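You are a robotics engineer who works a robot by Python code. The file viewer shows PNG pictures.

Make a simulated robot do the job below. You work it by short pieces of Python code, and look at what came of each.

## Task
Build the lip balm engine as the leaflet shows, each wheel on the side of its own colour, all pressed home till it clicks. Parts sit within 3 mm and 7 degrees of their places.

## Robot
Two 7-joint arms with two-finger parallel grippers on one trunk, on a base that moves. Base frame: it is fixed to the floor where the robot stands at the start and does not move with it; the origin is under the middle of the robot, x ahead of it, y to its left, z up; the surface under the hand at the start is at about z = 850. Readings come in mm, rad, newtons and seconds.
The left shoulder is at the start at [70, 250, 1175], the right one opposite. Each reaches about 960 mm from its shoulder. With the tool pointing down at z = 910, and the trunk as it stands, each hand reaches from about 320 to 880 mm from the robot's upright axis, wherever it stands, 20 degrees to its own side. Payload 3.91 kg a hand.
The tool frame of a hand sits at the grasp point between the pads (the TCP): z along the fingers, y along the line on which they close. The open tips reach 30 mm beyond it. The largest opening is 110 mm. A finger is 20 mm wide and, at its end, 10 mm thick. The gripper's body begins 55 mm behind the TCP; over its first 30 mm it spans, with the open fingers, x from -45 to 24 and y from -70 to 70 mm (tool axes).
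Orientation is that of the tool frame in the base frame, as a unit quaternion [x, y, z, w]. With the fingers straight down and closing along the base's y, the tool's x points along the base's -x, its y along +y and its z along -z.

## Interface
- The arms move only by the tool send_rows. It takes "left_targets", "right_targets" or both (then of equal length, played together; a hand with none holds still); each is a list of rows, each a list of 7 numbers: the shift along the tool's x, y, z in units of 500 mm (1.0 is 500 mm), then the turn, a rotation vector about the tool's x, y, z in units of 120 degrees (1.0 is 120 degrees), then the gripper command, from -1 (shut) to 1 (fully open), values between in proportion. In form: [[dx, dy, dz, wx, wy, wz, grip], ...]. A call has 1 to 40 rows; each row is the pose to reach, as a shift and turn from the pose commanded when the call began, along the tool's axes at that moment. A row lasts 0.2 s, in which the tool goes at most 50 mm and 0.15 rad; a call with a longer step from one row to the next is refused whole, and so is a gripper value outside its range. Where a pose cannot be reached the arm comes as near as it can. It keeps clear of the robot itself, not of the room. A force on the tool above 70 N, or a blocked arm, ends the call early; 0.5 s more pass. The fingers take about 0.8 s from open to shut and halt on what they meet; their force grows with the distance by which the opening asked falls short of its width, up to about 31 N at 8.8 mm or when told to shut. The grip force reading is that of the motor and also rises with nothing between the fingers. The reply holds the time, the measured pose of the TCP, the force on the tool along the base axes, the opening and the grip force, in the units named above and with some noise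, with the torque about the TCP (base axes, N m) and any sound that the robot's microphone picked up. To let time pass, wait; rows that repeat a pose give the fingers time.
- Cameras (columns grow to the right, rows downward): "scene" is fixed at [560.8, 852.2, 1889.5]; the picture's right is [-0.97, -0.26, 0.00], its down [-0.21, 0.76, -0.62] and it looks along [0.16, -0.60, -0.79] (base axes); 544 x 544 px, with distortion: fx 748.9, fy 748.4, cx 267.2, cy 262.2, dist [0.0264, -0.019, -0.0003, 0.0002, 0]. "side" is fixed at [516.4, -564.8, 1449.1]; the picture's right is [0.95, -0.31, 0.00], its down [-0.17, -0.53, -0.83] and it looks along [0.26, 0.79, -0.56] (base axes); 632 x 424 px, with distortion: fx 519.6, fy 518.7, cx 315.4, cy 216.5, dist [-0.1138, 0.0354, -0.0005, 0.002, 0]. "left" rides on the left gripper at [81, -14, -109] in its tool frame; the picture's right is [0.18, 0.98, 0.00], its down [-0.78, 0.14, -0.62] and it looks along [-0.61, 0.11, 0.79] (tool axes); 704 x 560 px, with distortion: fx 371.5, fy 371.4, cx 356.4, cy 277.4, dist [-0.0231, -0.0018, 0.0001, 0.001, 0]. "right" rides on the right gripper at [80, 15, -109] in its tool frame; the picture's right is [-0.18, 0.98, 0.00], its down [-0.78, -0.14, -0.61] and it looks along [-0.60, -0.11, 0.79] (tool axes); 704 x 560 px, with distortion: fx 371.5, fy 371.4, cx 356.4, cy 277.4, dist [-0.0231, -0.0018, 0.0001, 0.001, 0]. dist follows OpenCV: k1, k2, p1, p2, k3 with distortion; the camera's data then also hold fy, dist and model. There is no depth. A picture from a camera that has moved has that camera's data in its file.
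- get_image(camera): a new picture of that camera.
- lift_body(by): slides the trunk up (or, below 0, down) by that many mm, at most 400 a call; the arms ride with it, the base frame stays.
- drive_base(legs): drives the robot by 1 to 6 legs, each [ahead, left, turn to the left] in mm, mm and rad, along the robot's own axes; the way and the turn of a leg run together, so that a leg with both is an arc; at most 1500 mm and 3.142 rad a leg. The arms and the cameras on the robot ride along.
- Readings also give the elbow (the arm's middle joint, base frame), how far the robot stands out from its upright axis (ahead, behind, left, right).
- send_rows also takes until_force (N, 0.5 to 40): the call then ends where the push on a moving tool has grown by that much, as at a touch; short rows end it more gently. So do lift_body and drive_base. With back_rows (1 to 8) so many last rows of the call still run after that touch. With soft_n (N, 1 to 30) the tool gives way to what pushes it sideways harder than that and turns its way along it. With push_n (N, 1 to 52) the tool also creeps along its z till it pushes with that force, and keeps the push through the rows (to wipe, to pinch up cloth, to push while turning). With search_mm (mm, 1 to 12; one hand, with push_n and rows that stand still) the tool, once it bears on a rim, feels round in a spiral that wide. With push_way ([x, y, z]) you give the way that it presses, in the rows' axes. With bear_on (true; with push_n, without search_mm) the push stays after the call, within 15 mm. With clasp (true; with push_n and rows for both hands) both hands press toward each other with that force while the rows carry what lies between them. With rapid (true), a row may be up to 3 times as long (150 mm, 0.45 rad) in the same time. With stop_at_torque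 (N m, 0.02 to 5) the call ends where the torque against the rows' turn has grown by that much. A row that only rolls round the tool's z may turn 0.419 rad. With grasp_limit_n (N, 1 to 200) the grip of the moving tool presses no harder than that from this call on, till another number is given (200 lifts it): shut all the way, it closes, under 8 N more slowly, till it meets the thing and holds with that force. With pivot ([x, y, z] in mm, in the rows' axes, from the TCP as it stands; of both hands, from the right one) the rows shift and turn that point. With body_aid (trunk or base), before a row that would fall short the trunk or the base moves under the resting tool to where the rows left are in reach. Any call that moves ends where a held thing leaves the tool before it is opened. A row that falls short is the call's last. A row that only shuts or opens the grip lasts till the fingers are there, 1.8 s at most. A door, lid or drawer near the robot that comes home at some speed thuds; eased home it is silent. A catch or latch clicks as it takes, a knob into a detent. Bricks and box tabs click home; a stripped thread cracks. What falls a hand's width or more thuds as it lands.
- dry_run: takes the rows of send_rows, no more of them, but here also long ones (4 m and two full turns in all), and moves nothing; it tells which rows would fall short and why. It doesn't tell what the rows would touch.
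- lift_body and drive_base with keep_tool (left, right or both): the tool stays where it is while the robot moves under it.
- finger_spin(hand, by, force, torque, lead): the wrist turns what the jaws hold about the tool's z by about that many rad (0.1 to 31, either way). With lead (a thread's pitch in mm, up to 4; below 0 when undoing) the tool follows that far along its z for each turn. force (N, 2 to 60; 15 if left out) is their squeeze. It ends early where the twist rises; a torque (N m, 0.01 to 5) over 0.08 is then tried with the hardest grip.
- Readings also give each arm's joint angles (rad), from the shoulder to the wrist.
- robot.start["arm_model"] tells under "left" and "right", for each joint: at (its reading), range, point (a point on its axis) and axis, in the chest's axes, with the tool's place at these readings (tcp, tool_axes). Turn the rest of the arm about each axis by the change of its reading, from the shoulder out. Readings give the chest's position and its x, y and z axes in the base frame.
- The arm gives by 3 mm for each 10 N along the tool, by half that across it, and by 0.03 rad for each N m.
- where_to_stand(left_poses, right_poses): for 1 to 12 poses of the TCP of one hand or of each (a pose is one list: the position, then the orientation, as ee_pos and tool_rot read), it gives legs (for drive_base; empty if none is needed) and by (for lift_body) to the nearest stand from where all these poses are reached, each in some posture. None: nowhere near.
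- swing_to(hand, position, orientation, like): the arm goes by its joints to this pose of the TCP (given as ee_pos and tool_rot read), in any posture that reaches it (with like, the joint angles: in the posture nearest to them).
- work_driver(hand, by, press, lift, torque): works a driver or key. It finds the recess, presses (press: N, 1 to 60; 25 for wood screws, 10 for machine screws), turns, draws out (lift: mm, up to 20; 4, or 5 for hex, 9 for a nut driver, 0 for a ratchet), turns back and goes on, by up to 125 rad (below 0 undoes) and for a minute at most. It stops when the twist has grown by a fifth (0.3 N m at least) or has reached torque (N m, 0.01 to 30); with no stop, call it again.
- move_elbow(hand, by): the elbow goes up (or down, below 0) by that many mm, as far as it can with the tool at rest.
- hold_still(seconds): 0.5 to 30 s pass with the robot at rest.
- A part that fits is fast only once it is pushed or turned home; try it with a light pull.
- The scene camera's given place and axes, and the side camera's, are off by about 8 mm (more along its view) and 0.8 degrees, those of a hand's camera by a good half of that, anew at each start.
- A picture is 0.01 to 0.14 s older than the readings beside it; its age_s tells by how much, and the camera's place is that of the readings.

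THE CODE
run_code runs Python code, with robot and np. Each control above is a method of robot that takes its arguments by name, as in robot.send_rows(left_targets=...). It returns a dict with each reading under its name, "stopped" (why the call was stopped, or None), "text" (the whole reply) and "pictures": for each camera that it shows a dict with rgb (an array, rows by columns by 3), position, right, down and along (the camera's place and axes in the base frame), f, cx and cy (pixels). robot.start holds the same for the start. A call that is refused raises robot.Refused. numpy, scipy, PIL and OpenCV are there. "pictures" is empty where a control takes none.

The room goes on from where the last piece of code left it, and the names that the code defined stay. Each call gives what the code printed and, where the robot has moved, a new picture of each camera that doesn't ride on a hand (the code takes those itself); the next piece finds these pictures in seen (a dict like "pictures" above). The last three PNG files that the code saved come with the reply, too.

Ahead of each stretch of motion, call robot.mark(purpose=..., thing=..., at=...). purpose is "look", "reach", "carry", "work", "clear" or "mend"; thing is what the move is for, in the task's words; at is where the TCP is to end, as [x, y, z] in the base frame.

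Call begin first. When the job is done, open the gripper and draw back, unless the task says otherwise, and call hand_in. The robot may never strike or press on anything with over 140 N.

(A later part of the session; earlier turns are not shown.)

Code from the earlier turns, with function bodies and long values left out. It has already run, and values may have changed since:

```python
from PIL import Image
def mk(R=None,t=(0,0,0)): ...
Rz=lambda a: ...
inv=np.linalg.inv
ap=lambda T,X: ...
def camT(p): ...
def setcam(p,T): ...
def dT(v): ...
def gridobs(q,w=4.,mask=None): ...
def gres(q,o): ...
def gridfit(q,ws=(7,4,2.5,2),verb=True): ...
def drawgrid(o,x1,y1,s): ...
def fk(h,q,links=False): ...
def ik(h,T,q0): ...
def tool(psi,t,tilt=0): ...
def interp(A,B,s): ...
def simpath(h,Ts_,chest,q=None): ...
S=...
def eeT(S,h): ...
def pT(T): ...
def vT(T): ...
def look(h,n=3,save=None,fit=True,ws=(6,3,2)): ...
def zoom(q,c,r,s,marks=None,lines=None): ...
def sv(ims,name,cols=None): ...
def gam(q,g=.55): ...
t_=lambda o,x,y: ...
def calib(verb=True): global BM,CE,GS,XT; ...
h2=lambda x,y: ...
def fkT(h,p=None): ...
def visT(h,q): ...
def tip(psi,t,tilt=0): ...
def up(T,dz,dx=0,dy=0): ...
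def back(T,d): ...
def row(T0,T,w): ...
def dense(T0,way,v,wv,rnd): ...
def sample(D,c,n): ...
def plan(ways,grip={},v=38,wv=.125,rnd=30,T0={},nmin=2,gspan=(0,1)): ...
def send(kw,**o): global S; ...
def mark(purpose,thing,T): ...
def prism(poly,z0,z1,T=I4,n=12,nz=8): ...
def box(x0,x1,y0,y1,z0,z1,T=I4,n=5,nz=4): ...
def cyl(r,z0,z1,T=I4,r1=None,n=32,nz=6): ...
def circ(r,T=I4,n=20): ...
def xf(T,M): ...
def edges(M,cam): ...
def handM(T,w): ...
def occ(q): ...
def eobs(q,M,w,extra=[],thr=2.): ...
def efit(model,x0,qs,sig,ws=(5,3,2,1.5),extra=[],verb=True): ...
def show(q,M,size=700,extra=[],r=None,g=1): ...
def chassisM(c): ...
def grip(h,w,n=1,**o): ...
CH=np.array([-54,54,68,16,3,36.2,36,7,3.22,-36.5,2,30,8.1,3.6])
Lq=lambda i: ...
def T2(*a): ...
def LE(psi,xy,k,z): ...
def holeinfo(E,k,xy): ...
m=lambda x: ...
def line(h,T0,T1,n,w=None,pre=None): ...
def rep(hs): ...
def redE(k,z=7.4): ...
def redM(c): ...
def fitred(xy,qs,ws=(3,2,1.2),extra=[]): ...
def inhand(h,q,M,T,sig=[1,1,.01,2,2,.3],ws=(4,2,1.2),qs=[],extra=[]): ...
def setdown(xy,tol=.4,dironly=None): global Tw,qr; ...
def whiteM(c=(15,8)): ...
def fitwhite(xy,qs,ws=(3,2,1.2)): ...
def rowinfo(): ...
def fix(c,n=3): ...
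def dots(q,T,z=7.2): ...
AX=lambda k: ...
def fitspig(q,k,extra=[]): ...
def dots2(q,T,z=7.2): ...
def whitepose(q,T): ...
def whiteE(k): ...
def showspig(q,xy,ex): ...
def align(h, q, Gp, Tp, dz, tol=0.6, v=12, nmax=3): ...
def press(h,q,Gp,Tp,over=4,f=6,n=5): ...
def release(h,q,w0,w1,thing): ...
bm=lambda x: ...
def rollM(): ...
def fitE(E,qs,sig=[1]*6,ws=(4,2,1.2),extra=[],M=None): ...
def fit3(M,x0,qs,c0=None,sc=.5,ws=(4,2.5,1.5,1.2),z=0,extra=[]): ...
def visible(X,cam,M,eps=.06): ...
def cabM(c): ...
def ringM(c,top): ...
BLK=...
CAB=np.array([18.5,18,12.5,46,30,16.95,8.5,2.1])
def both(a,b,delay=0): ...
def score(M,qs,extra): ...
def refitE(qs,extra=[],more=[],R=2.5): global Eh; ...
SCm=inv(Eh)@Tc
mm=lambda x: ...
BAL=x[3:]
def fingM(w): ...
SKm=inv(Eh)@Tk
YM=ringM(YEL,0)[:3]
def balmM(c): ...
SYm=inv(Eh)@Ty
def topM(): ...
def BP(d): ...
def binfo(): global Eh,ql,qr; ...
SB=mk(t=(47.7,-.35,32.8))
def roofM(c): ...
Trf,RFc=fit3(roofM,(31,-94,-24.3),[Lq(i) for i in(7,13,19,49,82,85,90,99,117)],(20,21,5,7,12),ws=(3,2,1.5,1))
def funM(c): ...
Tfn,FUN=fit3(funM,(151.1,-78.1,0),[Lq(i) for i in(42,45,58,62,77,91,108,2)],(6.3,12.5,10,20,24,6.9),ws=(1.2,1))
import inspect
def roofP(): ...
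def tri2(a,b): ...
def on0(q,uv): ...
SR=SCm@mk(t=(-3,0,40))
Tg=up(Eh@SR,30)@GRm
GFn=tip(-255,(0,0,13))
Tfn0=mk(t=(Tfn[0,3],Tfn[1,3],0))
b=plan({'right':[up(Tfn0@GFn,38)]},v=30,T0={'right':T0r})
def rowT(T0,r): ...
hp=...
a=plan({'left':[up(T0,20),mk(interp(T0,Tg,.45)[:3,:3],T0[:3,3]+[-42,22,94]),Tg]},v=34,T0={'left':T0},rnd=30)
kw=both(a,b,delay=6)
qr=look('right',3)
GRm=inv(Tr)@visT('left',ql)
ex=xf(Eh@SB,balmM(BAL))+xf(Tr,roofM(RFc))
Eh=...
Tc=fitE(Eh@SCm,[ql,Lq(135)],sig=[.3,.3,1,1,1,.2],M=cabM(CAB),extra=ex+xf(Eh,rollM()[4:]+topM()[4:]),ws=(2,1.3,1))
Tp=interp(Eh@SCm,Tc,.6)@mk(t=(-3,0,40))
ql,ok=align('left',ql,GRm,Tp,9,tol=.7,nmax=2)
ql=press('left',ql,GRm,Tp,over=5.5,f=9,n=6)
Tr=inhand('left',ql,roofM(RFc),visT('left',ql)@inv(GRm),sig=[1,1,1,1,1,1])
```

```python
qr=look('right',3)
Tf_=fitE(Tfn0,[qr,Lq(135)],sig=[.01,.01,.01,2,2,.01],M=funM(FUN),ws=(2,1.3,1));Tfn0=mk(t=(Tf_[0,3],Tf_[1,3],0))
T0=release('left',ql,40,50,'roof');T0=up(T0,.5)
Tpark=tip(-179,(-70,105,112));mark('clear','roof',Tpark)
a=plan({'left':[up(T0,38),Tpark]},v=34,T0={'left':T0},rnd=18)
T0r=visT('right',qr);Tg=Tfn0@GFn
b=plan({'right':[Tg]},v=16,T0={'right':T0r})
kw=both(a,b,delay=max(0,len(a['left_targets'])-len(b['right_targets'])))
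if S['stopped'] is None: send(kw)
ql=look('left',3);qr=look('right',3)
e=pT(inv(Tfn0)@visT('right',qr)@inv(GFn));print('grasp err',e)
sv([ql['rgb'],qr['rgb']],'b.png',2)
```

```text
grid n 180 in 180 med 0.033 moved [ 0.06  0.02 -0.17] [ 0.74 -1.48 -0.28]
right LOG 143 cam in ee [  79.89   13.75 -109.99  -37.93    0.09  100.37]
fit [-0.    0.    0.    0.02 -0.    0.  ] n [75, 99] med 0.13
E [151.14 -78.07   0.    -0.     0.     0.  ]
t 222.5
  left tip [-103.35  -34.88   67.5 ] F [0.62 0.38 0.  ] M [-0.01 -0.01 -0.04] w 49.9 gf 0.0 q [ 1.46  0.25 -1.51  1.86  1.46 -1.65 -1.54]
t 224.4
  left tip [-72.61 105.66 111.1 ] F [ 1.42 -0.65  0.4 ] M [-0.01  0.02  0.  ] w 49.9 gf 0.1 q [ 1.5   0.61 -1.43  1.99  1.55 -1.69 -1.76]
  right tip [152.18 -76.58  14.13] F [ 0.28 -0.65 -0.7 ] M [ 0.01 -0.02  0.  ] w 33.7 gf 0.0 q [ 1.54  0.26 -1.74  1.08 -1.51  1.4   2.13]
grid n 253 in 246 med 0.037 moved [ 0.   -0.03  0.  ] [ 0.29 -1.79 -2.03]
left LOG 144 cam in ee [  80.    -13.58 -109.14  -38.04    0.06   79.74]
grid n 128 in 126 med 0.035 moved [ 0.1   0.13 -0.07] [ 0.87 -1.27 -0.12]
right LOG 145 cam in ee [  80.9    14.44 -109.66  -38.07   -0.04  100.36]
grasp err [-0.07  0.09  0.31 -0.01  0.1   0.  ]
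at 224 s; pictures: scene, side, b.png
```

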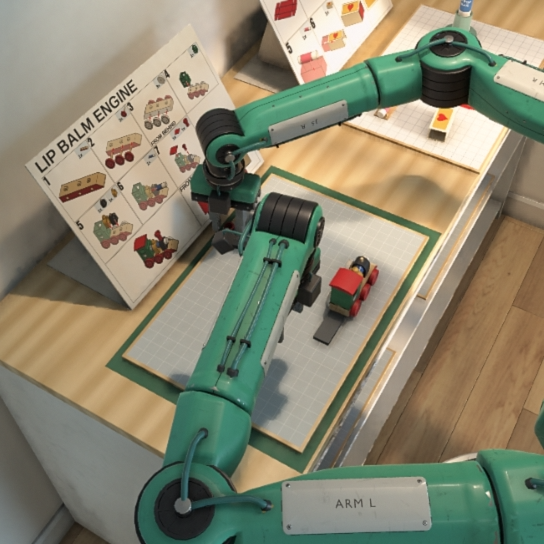

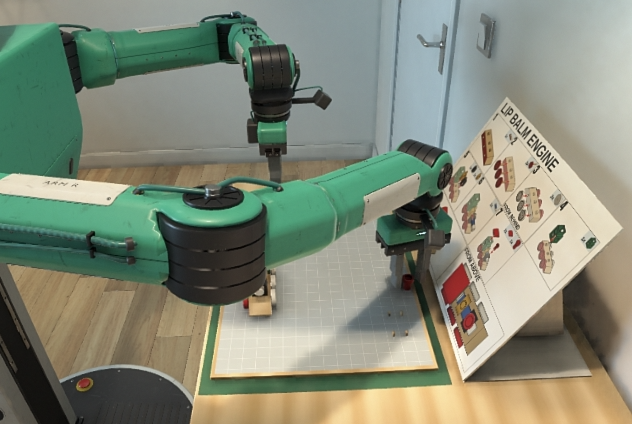

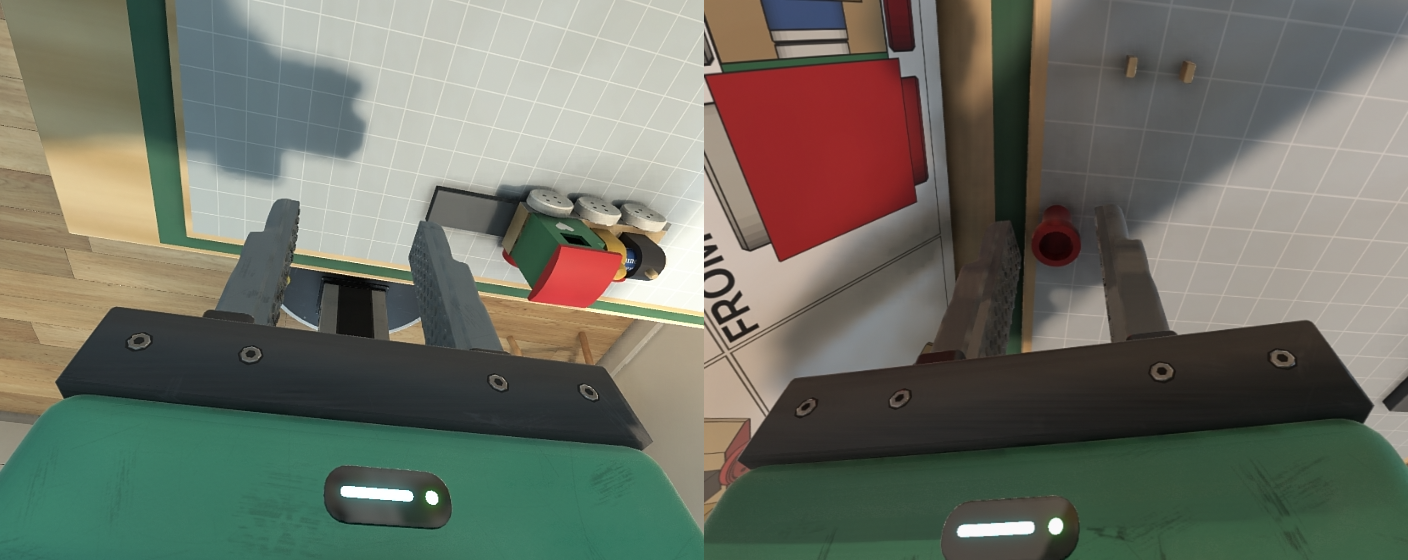

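```python
mark('reach','funnel',Tfn0@GFn)
grip('right',0)
qr=look('right',3)
Tu=inhand('right',qr,funM(FUN),Tfn0,sig=[2,2,.01,2,2,.6])
GFm=inv(Tu)@visT('right',qr)
ql=look('left',3);qs_=fix('scene')
def allM(): return topM()+xf(SR,roofM(RFc))
refitE([ql,qs_],xf(Eh@SB,balmM(BAL)),more=allM(),R=2.5)
sv([show(qr,xf(Tu,funM(FUN)),600,g=.6),show(ql,xf(Eh,rollM()+allM()),600,g=.8),show(qs_,xf(Eh,rollM()+allM()),600)],'a.png',3)
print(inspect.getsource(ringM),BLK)
```

```text
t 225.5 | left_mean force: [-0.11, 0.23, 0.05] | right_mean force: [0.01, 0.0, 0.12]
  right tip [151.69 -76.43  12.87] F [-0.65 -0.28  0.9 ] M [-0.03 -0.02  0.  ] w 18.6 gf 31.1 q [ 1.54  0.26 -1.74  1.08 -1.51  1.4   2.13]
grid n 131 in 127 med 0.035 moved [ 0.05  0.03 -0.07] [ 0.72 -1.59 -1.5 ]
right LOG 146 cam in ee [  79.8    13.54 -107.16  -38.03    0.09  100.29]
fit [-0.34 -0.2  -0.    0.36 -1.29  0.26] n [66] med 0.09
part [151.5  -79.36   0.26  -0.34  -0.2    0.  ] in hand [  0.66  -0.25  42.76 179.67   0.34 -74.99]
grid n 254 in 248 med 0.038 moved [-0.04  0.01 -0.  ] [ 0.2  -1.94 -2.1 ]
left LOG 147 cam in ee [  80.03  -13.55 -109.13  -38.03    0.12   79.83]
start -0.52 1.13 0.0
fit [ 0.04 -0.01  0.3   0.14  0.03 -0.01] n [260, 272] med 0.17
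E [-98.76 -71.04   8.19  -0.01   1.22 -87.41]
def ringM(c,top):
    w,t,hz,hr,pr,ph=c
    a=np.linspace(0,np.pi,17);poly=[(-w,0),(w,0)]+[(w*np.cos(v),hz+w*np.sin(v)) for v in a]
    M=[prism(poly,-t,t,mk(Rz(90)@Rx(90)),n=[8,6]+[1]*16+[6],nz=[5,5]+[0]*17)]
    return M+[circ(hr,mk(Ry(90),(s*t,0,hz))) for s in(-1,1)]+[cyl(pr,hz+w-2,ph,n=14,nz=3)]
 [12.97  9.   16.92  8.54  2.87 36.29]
at 226 s; pictures: scene, side, a.png
```

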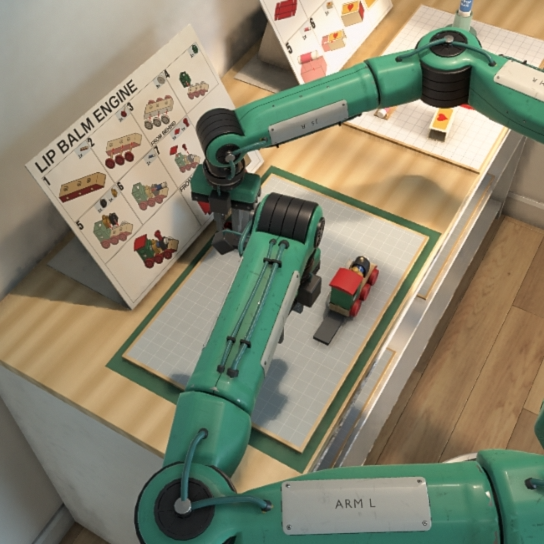

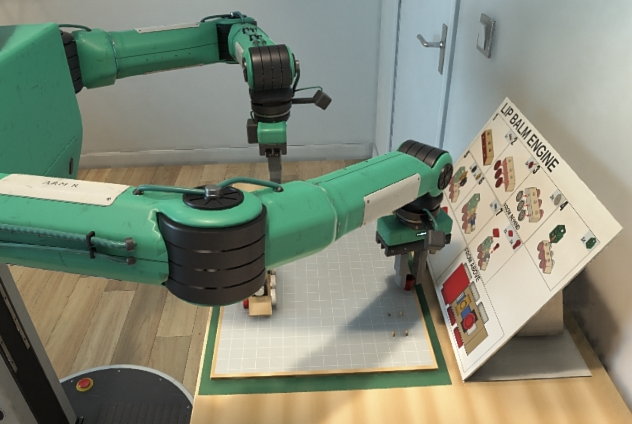

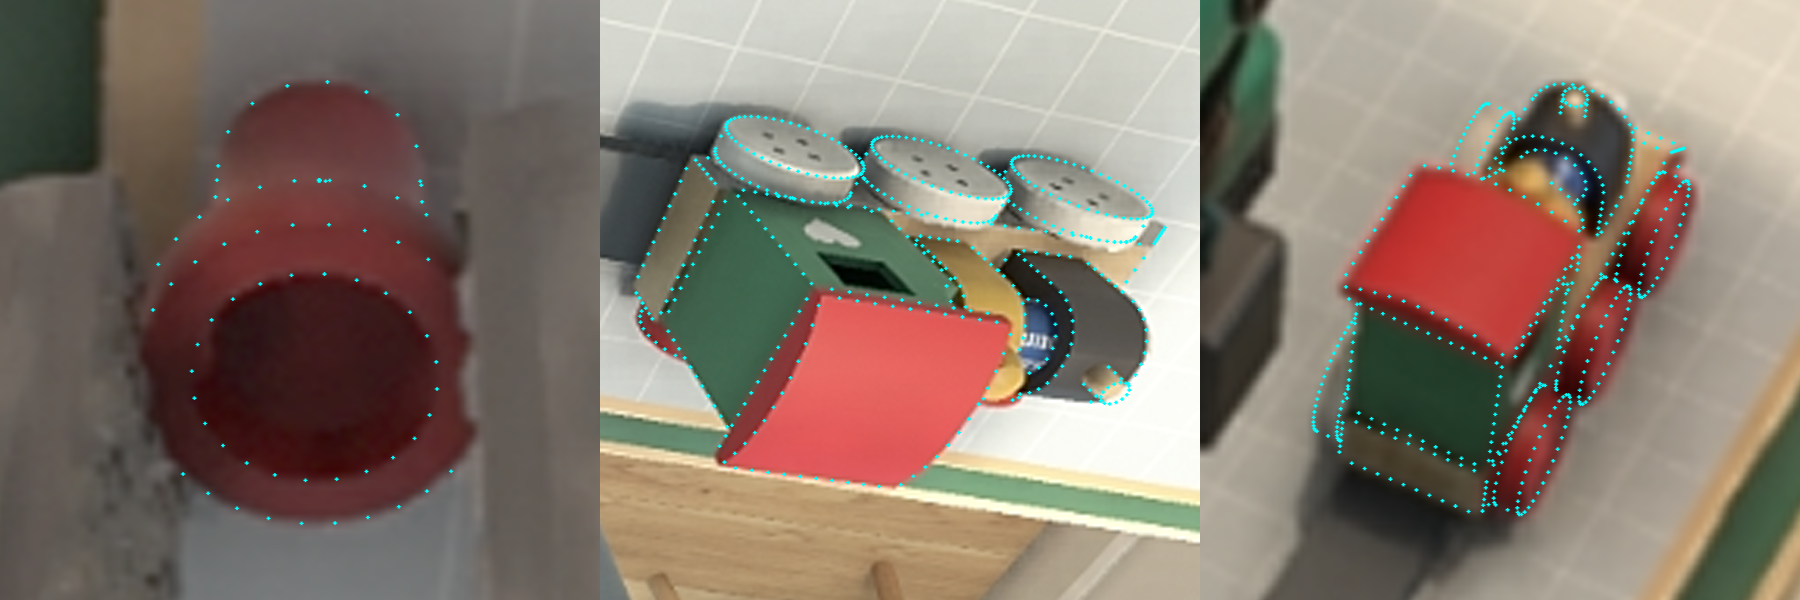

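```python
SF=SKm@mk(Rz(87.4),(0,0,30))
T0=visT('right',qr);Tg=up(Eh@SF,28)@GFm
kw=plan({'right':[up(T0,22),up(T0,82,-120,-14),Tg]},v=36,T0={'right':T0},rnd=30)
P=[np.round((rowT(T0,l)@inv(GFm))[:3,3]).tolist() for l in kw['right_targets']];print(P)
Tl=visT('left',ql);print(np.round([np.linalg.norm(ap(Tl,hp)[:,None]-ap(rowT(T0,r),hp)[None],axis=2).min() for r in kw['right_targets']]))
d=robot.dry_run(**kw);print(d['text'][:300])
if 'every row' in d['text']:
    mark('carry','funnel',Tg);send(kw)
    qr=look('right',3);ql=look('left',3)
    Tu=inhand('right',qr,funM(FUN),visT('right',qr)@inv(GFm),sig=[1,1,.01,1,1,.3])
    sv([ql['rgb'],qr['rgb']],'b.png',2)
    MM=xf(Eh,rollM()+allM())+xf(Tu,funM(FUN))+xf(Eh@SB,balmM(BAL))
    sv([show(ql,MM,800,g=.8),show(qr,MM,800,g=.6)],'a.png',2)
```

```text
[[151.0, -79.0, 14.0], [132.0, -82.0, 32.0], [101.0, -85.0, 47.0], [70.0, -89.0, 63.0], [39.0, -92.0, 77.0], [5.0, -95.0, 82.0], [-29.0, -97.0, 82.0], [-63.0, -100.0, 82.0], [-86.0, -101.0, 82.0], [-98.0, -102.0, 82.0]]
[119. 107.  91.  86.  83.  77.  73.  64.  62.  58.]
every row is in reach
t 228.0
  right tip [ -96.99 -100.16   95.02] F [-0.08  0.29 -0.7 ] M [-0.   -0.03  0.  ] w 18.6 gf 31.1 q [ 1.69  0.62 -1.7   2.06 -1.51  1.45  2.74]
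grid n 308 in 307 med 0.038 moved [ 0.05  0.04 -0.12] [ 0.77 -2.17 -0.87]
right LOG 148 cam in ee [  78.83   13.45 -110.28  -37.94    0.08  100.22]
grid n 247 in 243 med 0.033 moved [-0.03  0.   -0.  ] [ 0.27 -1.94 -2.12]
left LOG 149 cam in ee [  79.93  -13.52 -109.13  -38.04    0.1    79.82]
fit [-0.16 -0.26 -0.    0.11 -0.18  0.25] n [64] med 0.11
part [ -97.19 -103.09   81.75    0.61   -0.26   -0.13] in hand [  0.86  -0.31  42.51 179.51   0.6  -74.99]
at 228 s; pictures: scene, side, b.png, a.png
```

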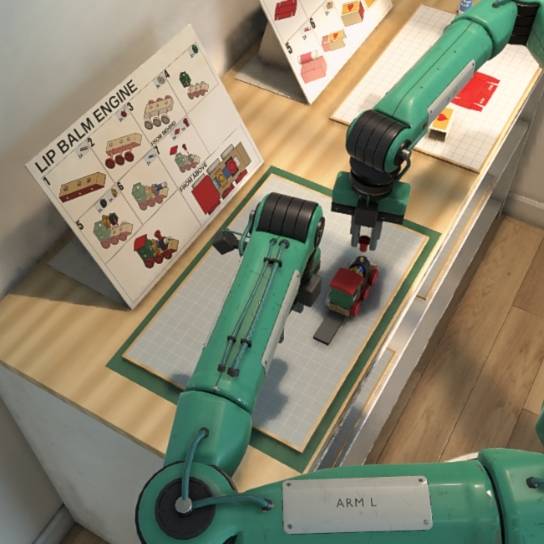

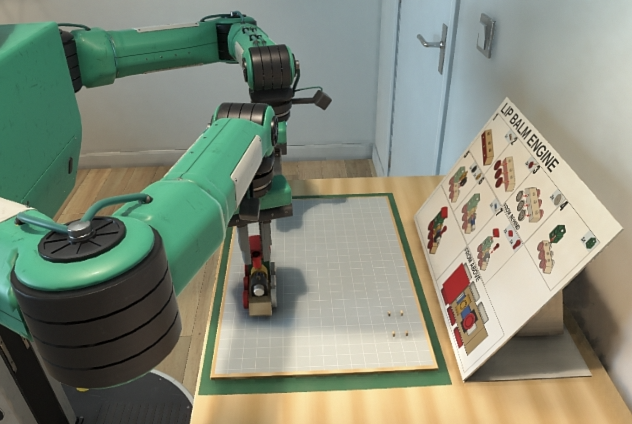

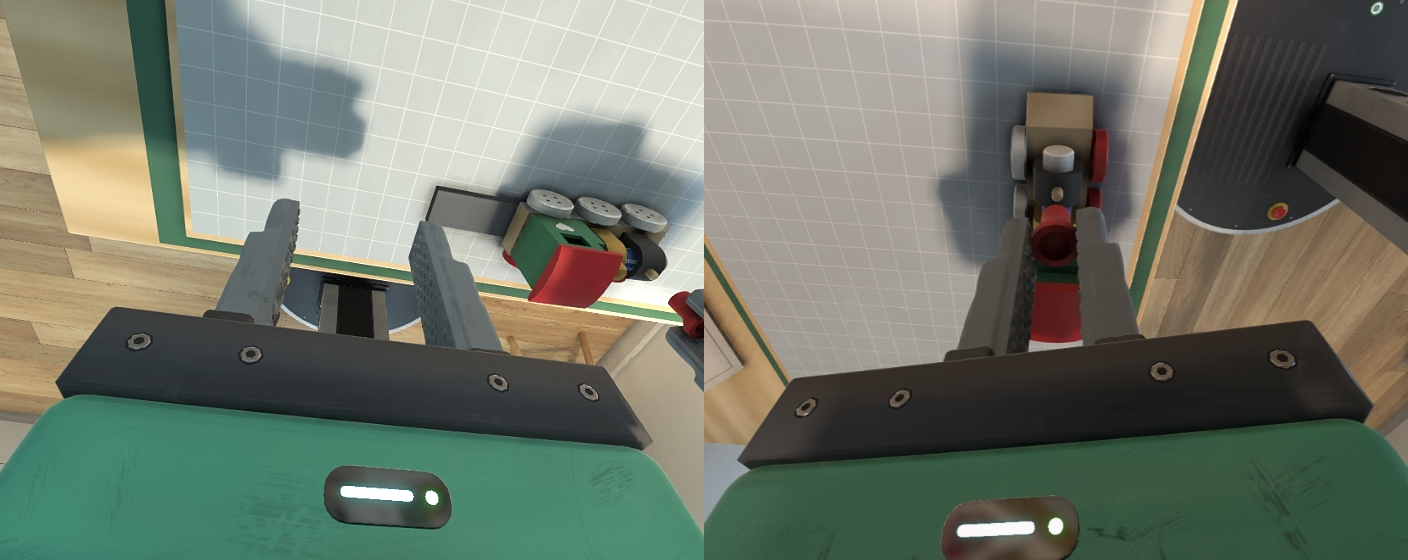

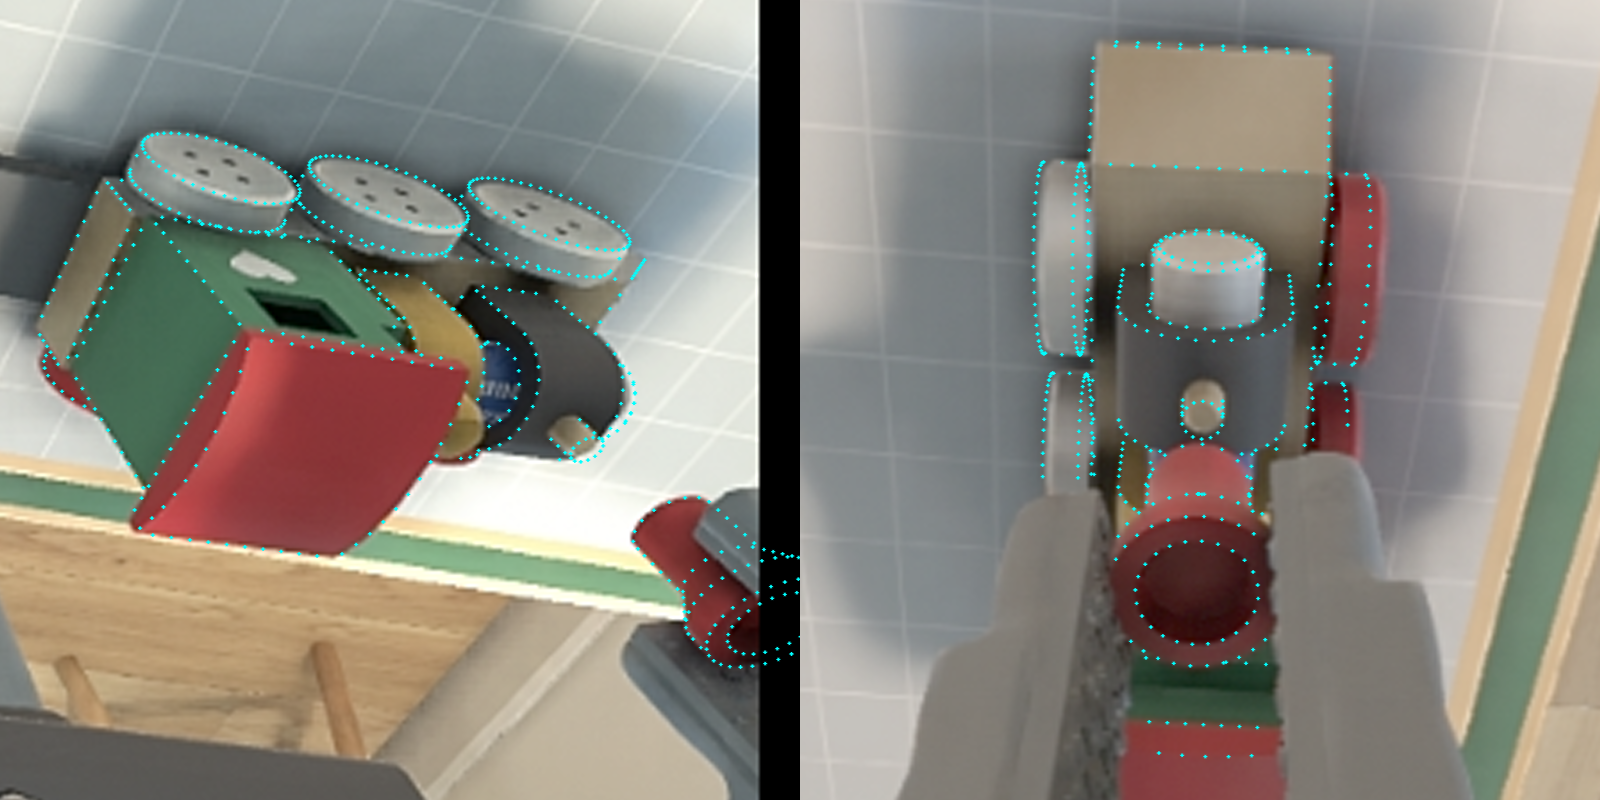

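```python
Tu=inhand('right',qr,funM(FUN),Tu,sig=[1,1,.01,1,1,.5],qs=[ql]);GFm=inv(Tu)@visT('right',qr)
ex=xf(Eh@SB,balmM(BAL))+xf(Tu,funM(FUN))
Eh=fitE(Eh,[ql,qr],sig=[.3,.3,.7,1,1,.1],M=chassisM(CH)[:1]+allM(),extra=ex+xf(Eh,rollM()[4:]),ws=(2,1.3,1))
Tk=fitE(Eh@SKm,[qr,ql,Lq(147)],sig=[.3,.3,1,1,1,.2],M=ringM(BLK,0),extra=ex+xf(Eh@SYm,YM)+xf(Eh@SR,roofM(RFc)),ws=(2,1.3,1))
print('ring on E',pT(inv(Eh)@Tk))
Tp=interp(Eh@SKm,Tk,.6)@mk(Rz(87.4),(0,0,30));print(pT(Tp))
sv([show(qr,xf(Tk,ringM(BLK,0)),700,g=.6,extra=ex),show(ql,xf(Tk,ringM(BLK,0)),700,g=.6,extra=ex)],'b.png',2)
mark('carry','funnel',up(Tp,9.5)@GFm)
qr,ok=align('right',qr,GFm,Tp,9.5,tol=.7,nmax=2);print(ok)
ql=look('left',3)
MM=xf(Eh@SKm,ringM(BLK,0))+xf(visT('right',qr)@inv(GFm),funM(FUN))
sv([show(ql,MM,700,g=.7),show(qr,MM,700,g=.6)],'a.png',2)
```

```text
fit [ 0.23 -0.13 -0.    0.06  0.11 -0.03] n [65, 47] med 0.13
part [ -97.13 -102.98   81.72    0.83   -0.39   -0.13] in hand [  0.77  -0.4   42.54 179.74   0.73 -74.99]
fit [-0.    0.02 -0.14 -0.03 -0.05  0.  ] n [276, 170] med 0.19
E [-98.81 -71.02   8.19  -0.02   1.24 -87.54]
fit [ 0.11 -0.01 -0.31  0.07  0.16  0.06] n [64, 74, 70] med 0.13
E [ -97.57 -101.29   23.67    0.05    1.06  -87.76]
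ring on E [29.96 -0.06 16.13  0.07 -0.17 -0.22]
[ -97.61 -101.83   53.64    1.07    0.04   -0.24]
t 229.0
  right tip [-97.41 -98.03  75.23] F [0.48 0.13 0.1 ] M [0.02 0.01 0.  ] w 18.6 gf 31.5 q [ 1.66  0.62 -1.72  2.06 -1.54  1.43  2.74]
grid n 278 in 275 med 0.041 moved [ 0.09  0.12 -0.16] [ 0.95 -1.65 -2.11]
right LOG 150 cam in ee [  79.     14.44 -107.69  -38.     -0.02  100.28]
part - seat [-0.38  0.74  9.48  0.17 -0.04  0.13]
t 229.4
  right tip [-97.53 -99.96  74.38] F [-0.12  0.07  0.3 ] M [-0.01 -0.01 -0.03] w 18.6 gf 31.2 q [ 1.66  0.62 -1.72  2.06 -1.54  1.43  2.74]
grid n 278 in 275 med 0.042 moved [ 0.11  0.11 -0.09] [ 0.7  -0.47 -1.2 ]
right LOG 151 cam in ee [  81.59   14.72 -108.06  -38.03   -0.06  100.2 ]
part - seat [-0.34  0.26  8.65  0.18 -0.04  0.14]
True
grid n 242 in 237 med 0.037 moved [-0.02  0.01 -0.  ] [ 0.2  -1.86 -2.07]
left LOG 152 cam in ee [  80.03  -13.55 -109.13  -38.02    0.1    79.82]
at 229 s; pictures: scene, side, b.png, a.png
```

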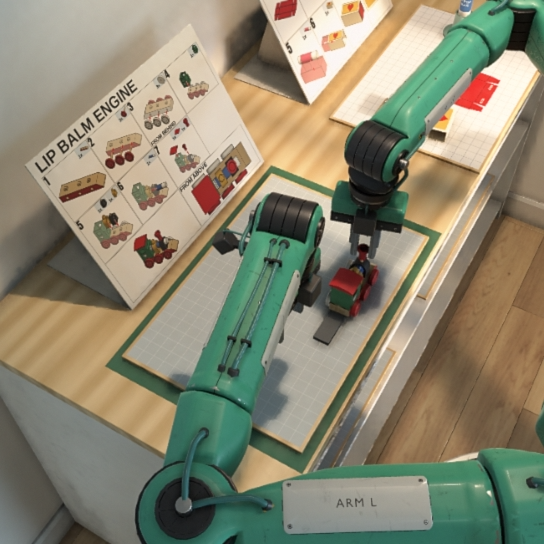

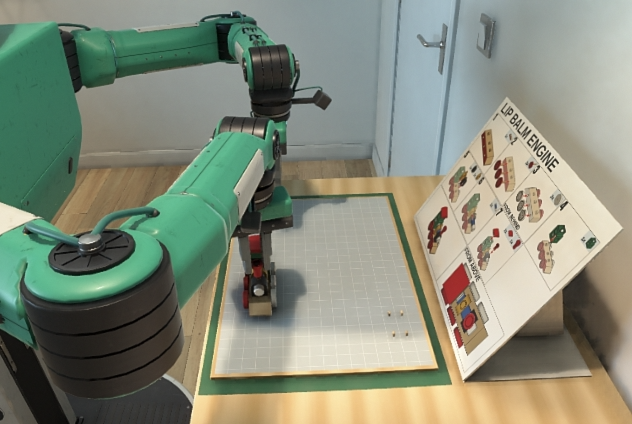

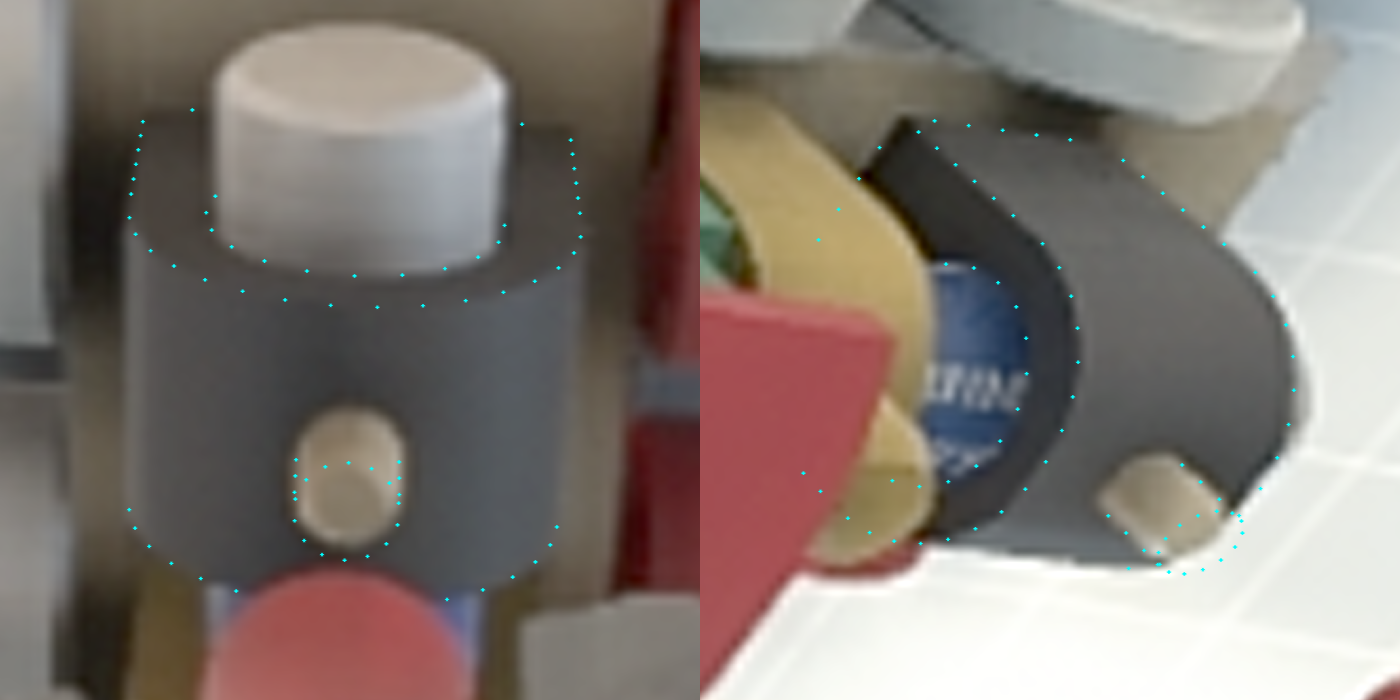

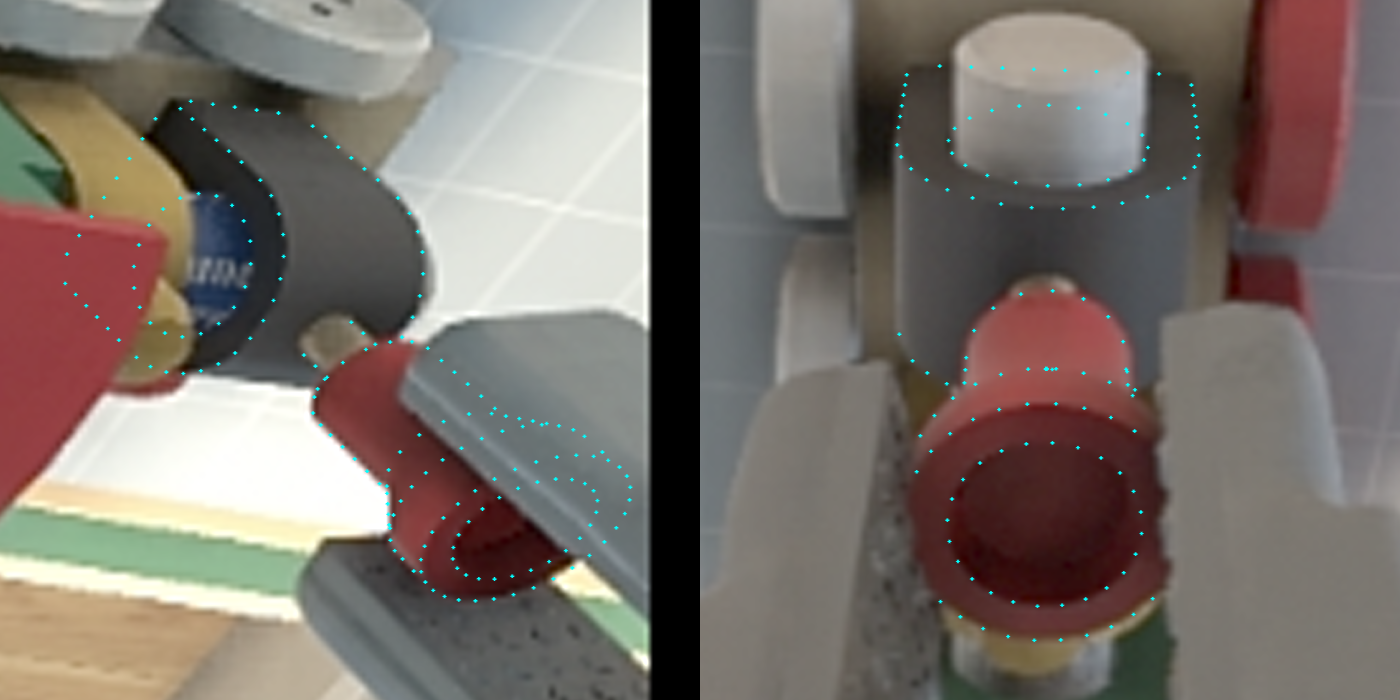

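```python
mark('work','funnel',Tp@GFm)
qr=press('right',qr,GFm,Tp,over=5.5,f=9,n=6)
ql=look('left',3)
Tu=inhand('right',qr,funM(FUN),visT('right',qr)@inv(GFm),sig=[2,2,.01,1,1,1],qs=[ql])
print('funnel - seat',pT(inv(Tp)@Tu))
MM=xf(Eh@SKm,ringM(BLK,0))+xf(Tu,funM(FUN))
sv([show(ql,MM,700,g=.7),show(qr,MM,700,g=.6)],'a.png',2)
```

```text
t 231.6 | heard: snap | stopped in row 7 (right hand): the force on the tool changed by as much as was asked; the commanded pose now lies on the row's line, as far along as the tool got
  right tip [-96.04 -99.52  65.98] F [-0.42 -0.74  1.7 ] M [-0.08 -0.    0.02] w 18.6 gf 31.0 q [ 1.67  0.62 -1.75  2.05 -1.54  1.41  2.73]
grid n 259 in 258 med 0.046 moved [ 0.04  0.09 -0.09] [ 1.3  -1.62 -1.05]
right LOG 153 cam in ee [  80.8    14.29 -109.21  -37.93   -0.12  100.23]
part - seat [ 0.64 -0.16 -0.47  0.06 -0.06  0.1 ]
grid n 242 in 237 med 0.037 moved [-0.09 -0.07  0.09] [ 1.44 -1.39 -1.72]
left LOG 154 cam in ee [  79.77  -14.92 -108.53  -37.98    0.1    79.71]
fit [-0.02  0.18 -0.   -0.06  0.01 -0.07] n [66, 83] med 0.16
part [ -97.03 -101.97   53.1     1.11    0.17   -0.13] in hand [  0.74  -0.35  42.61 179.72   0.55 -74.99]
funnel - seat [ 0.58 -0.15 -0.54  0.04  0.13  0.1 ]
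at 232 s; pictures: scene, side, a.png
```

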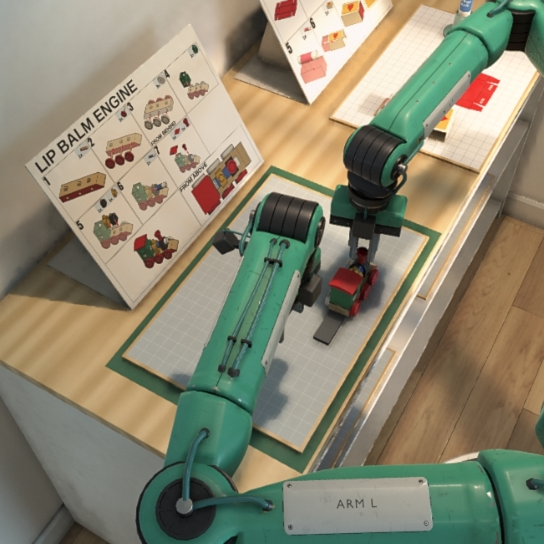

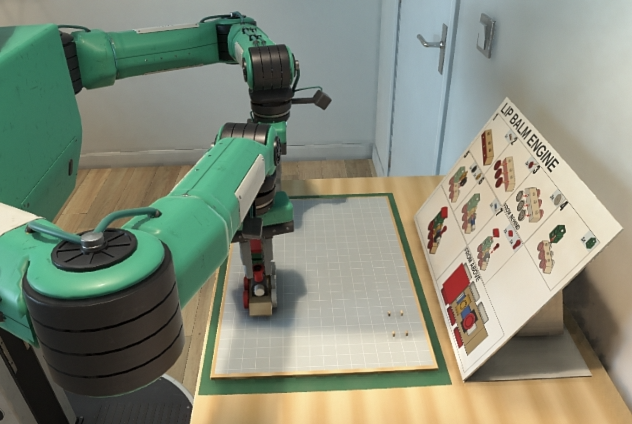

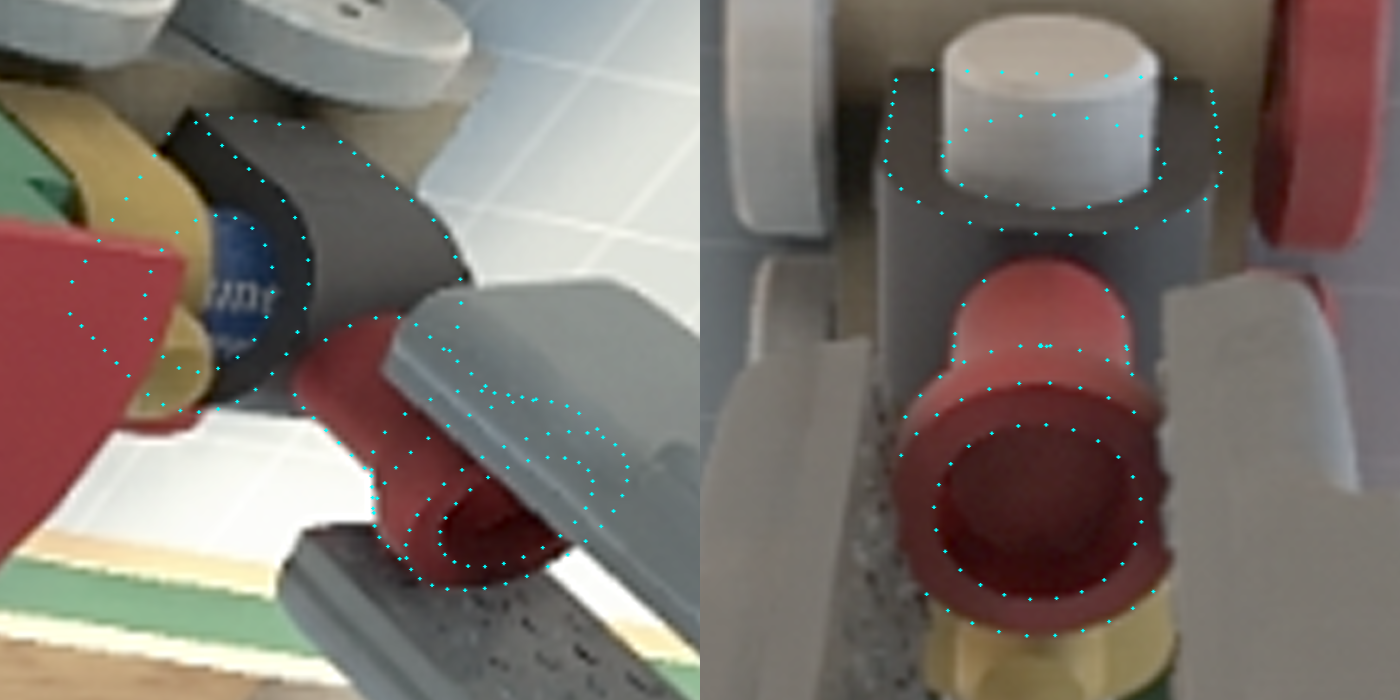

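```python
T0=release('right',qr,20,36,'funnel');T0=up(T0,.5)
Tg=up(T0,78,0,-8);mark('clear','funnel',Tg)
send(plan({'right':[up(T0,25),Tg]},{'right':70},v=26,T0={'right':T0},rnd=10,gspan=(.2,1)))
qr=look('right',5);ql=look('left',5);qs_=fix('scene');qd_=fix('side')
def finM(): return allM()+xf(SF,funM(FUN))
refitE([ql,qr],xf(Eh@SB,balmM(BAL)),more=finM(),R=2)
MM=xf(Eh,rollM()+finM()+xf(SB,balmM(BAL)))
sv([show(ql,MM,800,g=.8),show(qr,MM,800,g=.6)],'a.png',2)
sv([ql['rgb'],qr['rgb']],'b.png',2)
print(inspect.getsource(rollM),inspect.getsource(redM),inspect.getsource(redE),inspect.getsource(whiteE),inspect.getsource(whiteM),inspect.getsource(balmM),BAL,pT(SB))
```

```text
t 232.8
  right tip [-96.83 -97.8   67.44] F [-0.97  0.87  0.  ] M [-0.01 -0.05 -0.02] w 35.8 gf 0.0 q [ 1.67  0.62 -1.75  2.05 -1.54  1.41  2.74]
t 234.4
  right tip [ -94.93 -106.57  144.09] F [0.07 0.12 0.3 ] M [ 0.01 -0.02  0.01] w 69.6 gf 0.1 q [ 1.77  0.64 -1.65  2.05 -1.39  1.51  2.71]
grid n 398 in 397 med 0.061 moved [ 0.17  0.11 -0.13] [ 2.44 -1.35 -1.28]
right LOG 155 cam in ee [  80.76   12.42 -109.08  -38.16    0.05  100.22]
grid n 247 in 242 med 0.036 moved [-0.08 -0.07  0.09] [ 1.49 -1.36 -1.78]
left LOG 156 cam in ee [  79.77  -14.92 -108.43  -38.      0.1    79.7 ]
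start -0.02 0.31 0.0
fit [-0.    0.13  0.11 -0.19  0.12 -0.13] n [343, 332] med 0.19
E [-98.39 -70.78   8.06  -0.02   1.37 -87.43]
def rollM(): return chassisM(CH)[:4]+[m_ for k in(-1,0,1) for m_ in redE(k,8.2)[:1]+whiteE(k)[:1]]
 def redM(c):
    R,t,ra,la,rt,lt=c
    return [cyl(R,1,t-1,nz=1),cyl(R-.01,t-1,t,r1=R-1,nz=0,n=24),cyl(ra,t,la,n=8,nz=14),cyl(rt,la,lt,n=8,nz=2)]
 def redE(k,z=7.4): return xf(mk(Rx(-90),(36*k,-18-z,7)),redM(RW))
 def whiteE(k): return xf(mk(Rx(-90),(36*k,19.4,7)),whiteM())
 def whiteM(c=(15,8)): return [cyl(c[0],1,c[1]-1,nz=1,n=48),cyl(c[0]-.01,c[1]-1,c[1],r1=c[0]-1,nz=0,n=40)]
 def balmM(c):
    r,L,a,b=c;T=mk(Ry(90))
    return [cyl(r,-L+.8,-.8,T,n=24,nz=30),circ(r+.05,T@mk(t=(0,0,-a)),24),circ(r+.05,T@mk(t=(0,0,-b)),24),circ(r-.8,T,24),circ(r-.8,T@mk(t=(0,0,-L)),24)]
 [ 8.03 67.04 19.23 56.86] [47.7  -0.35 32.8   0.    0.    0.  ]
at 234 s; pictures: scene, side, a.png, b.png
```

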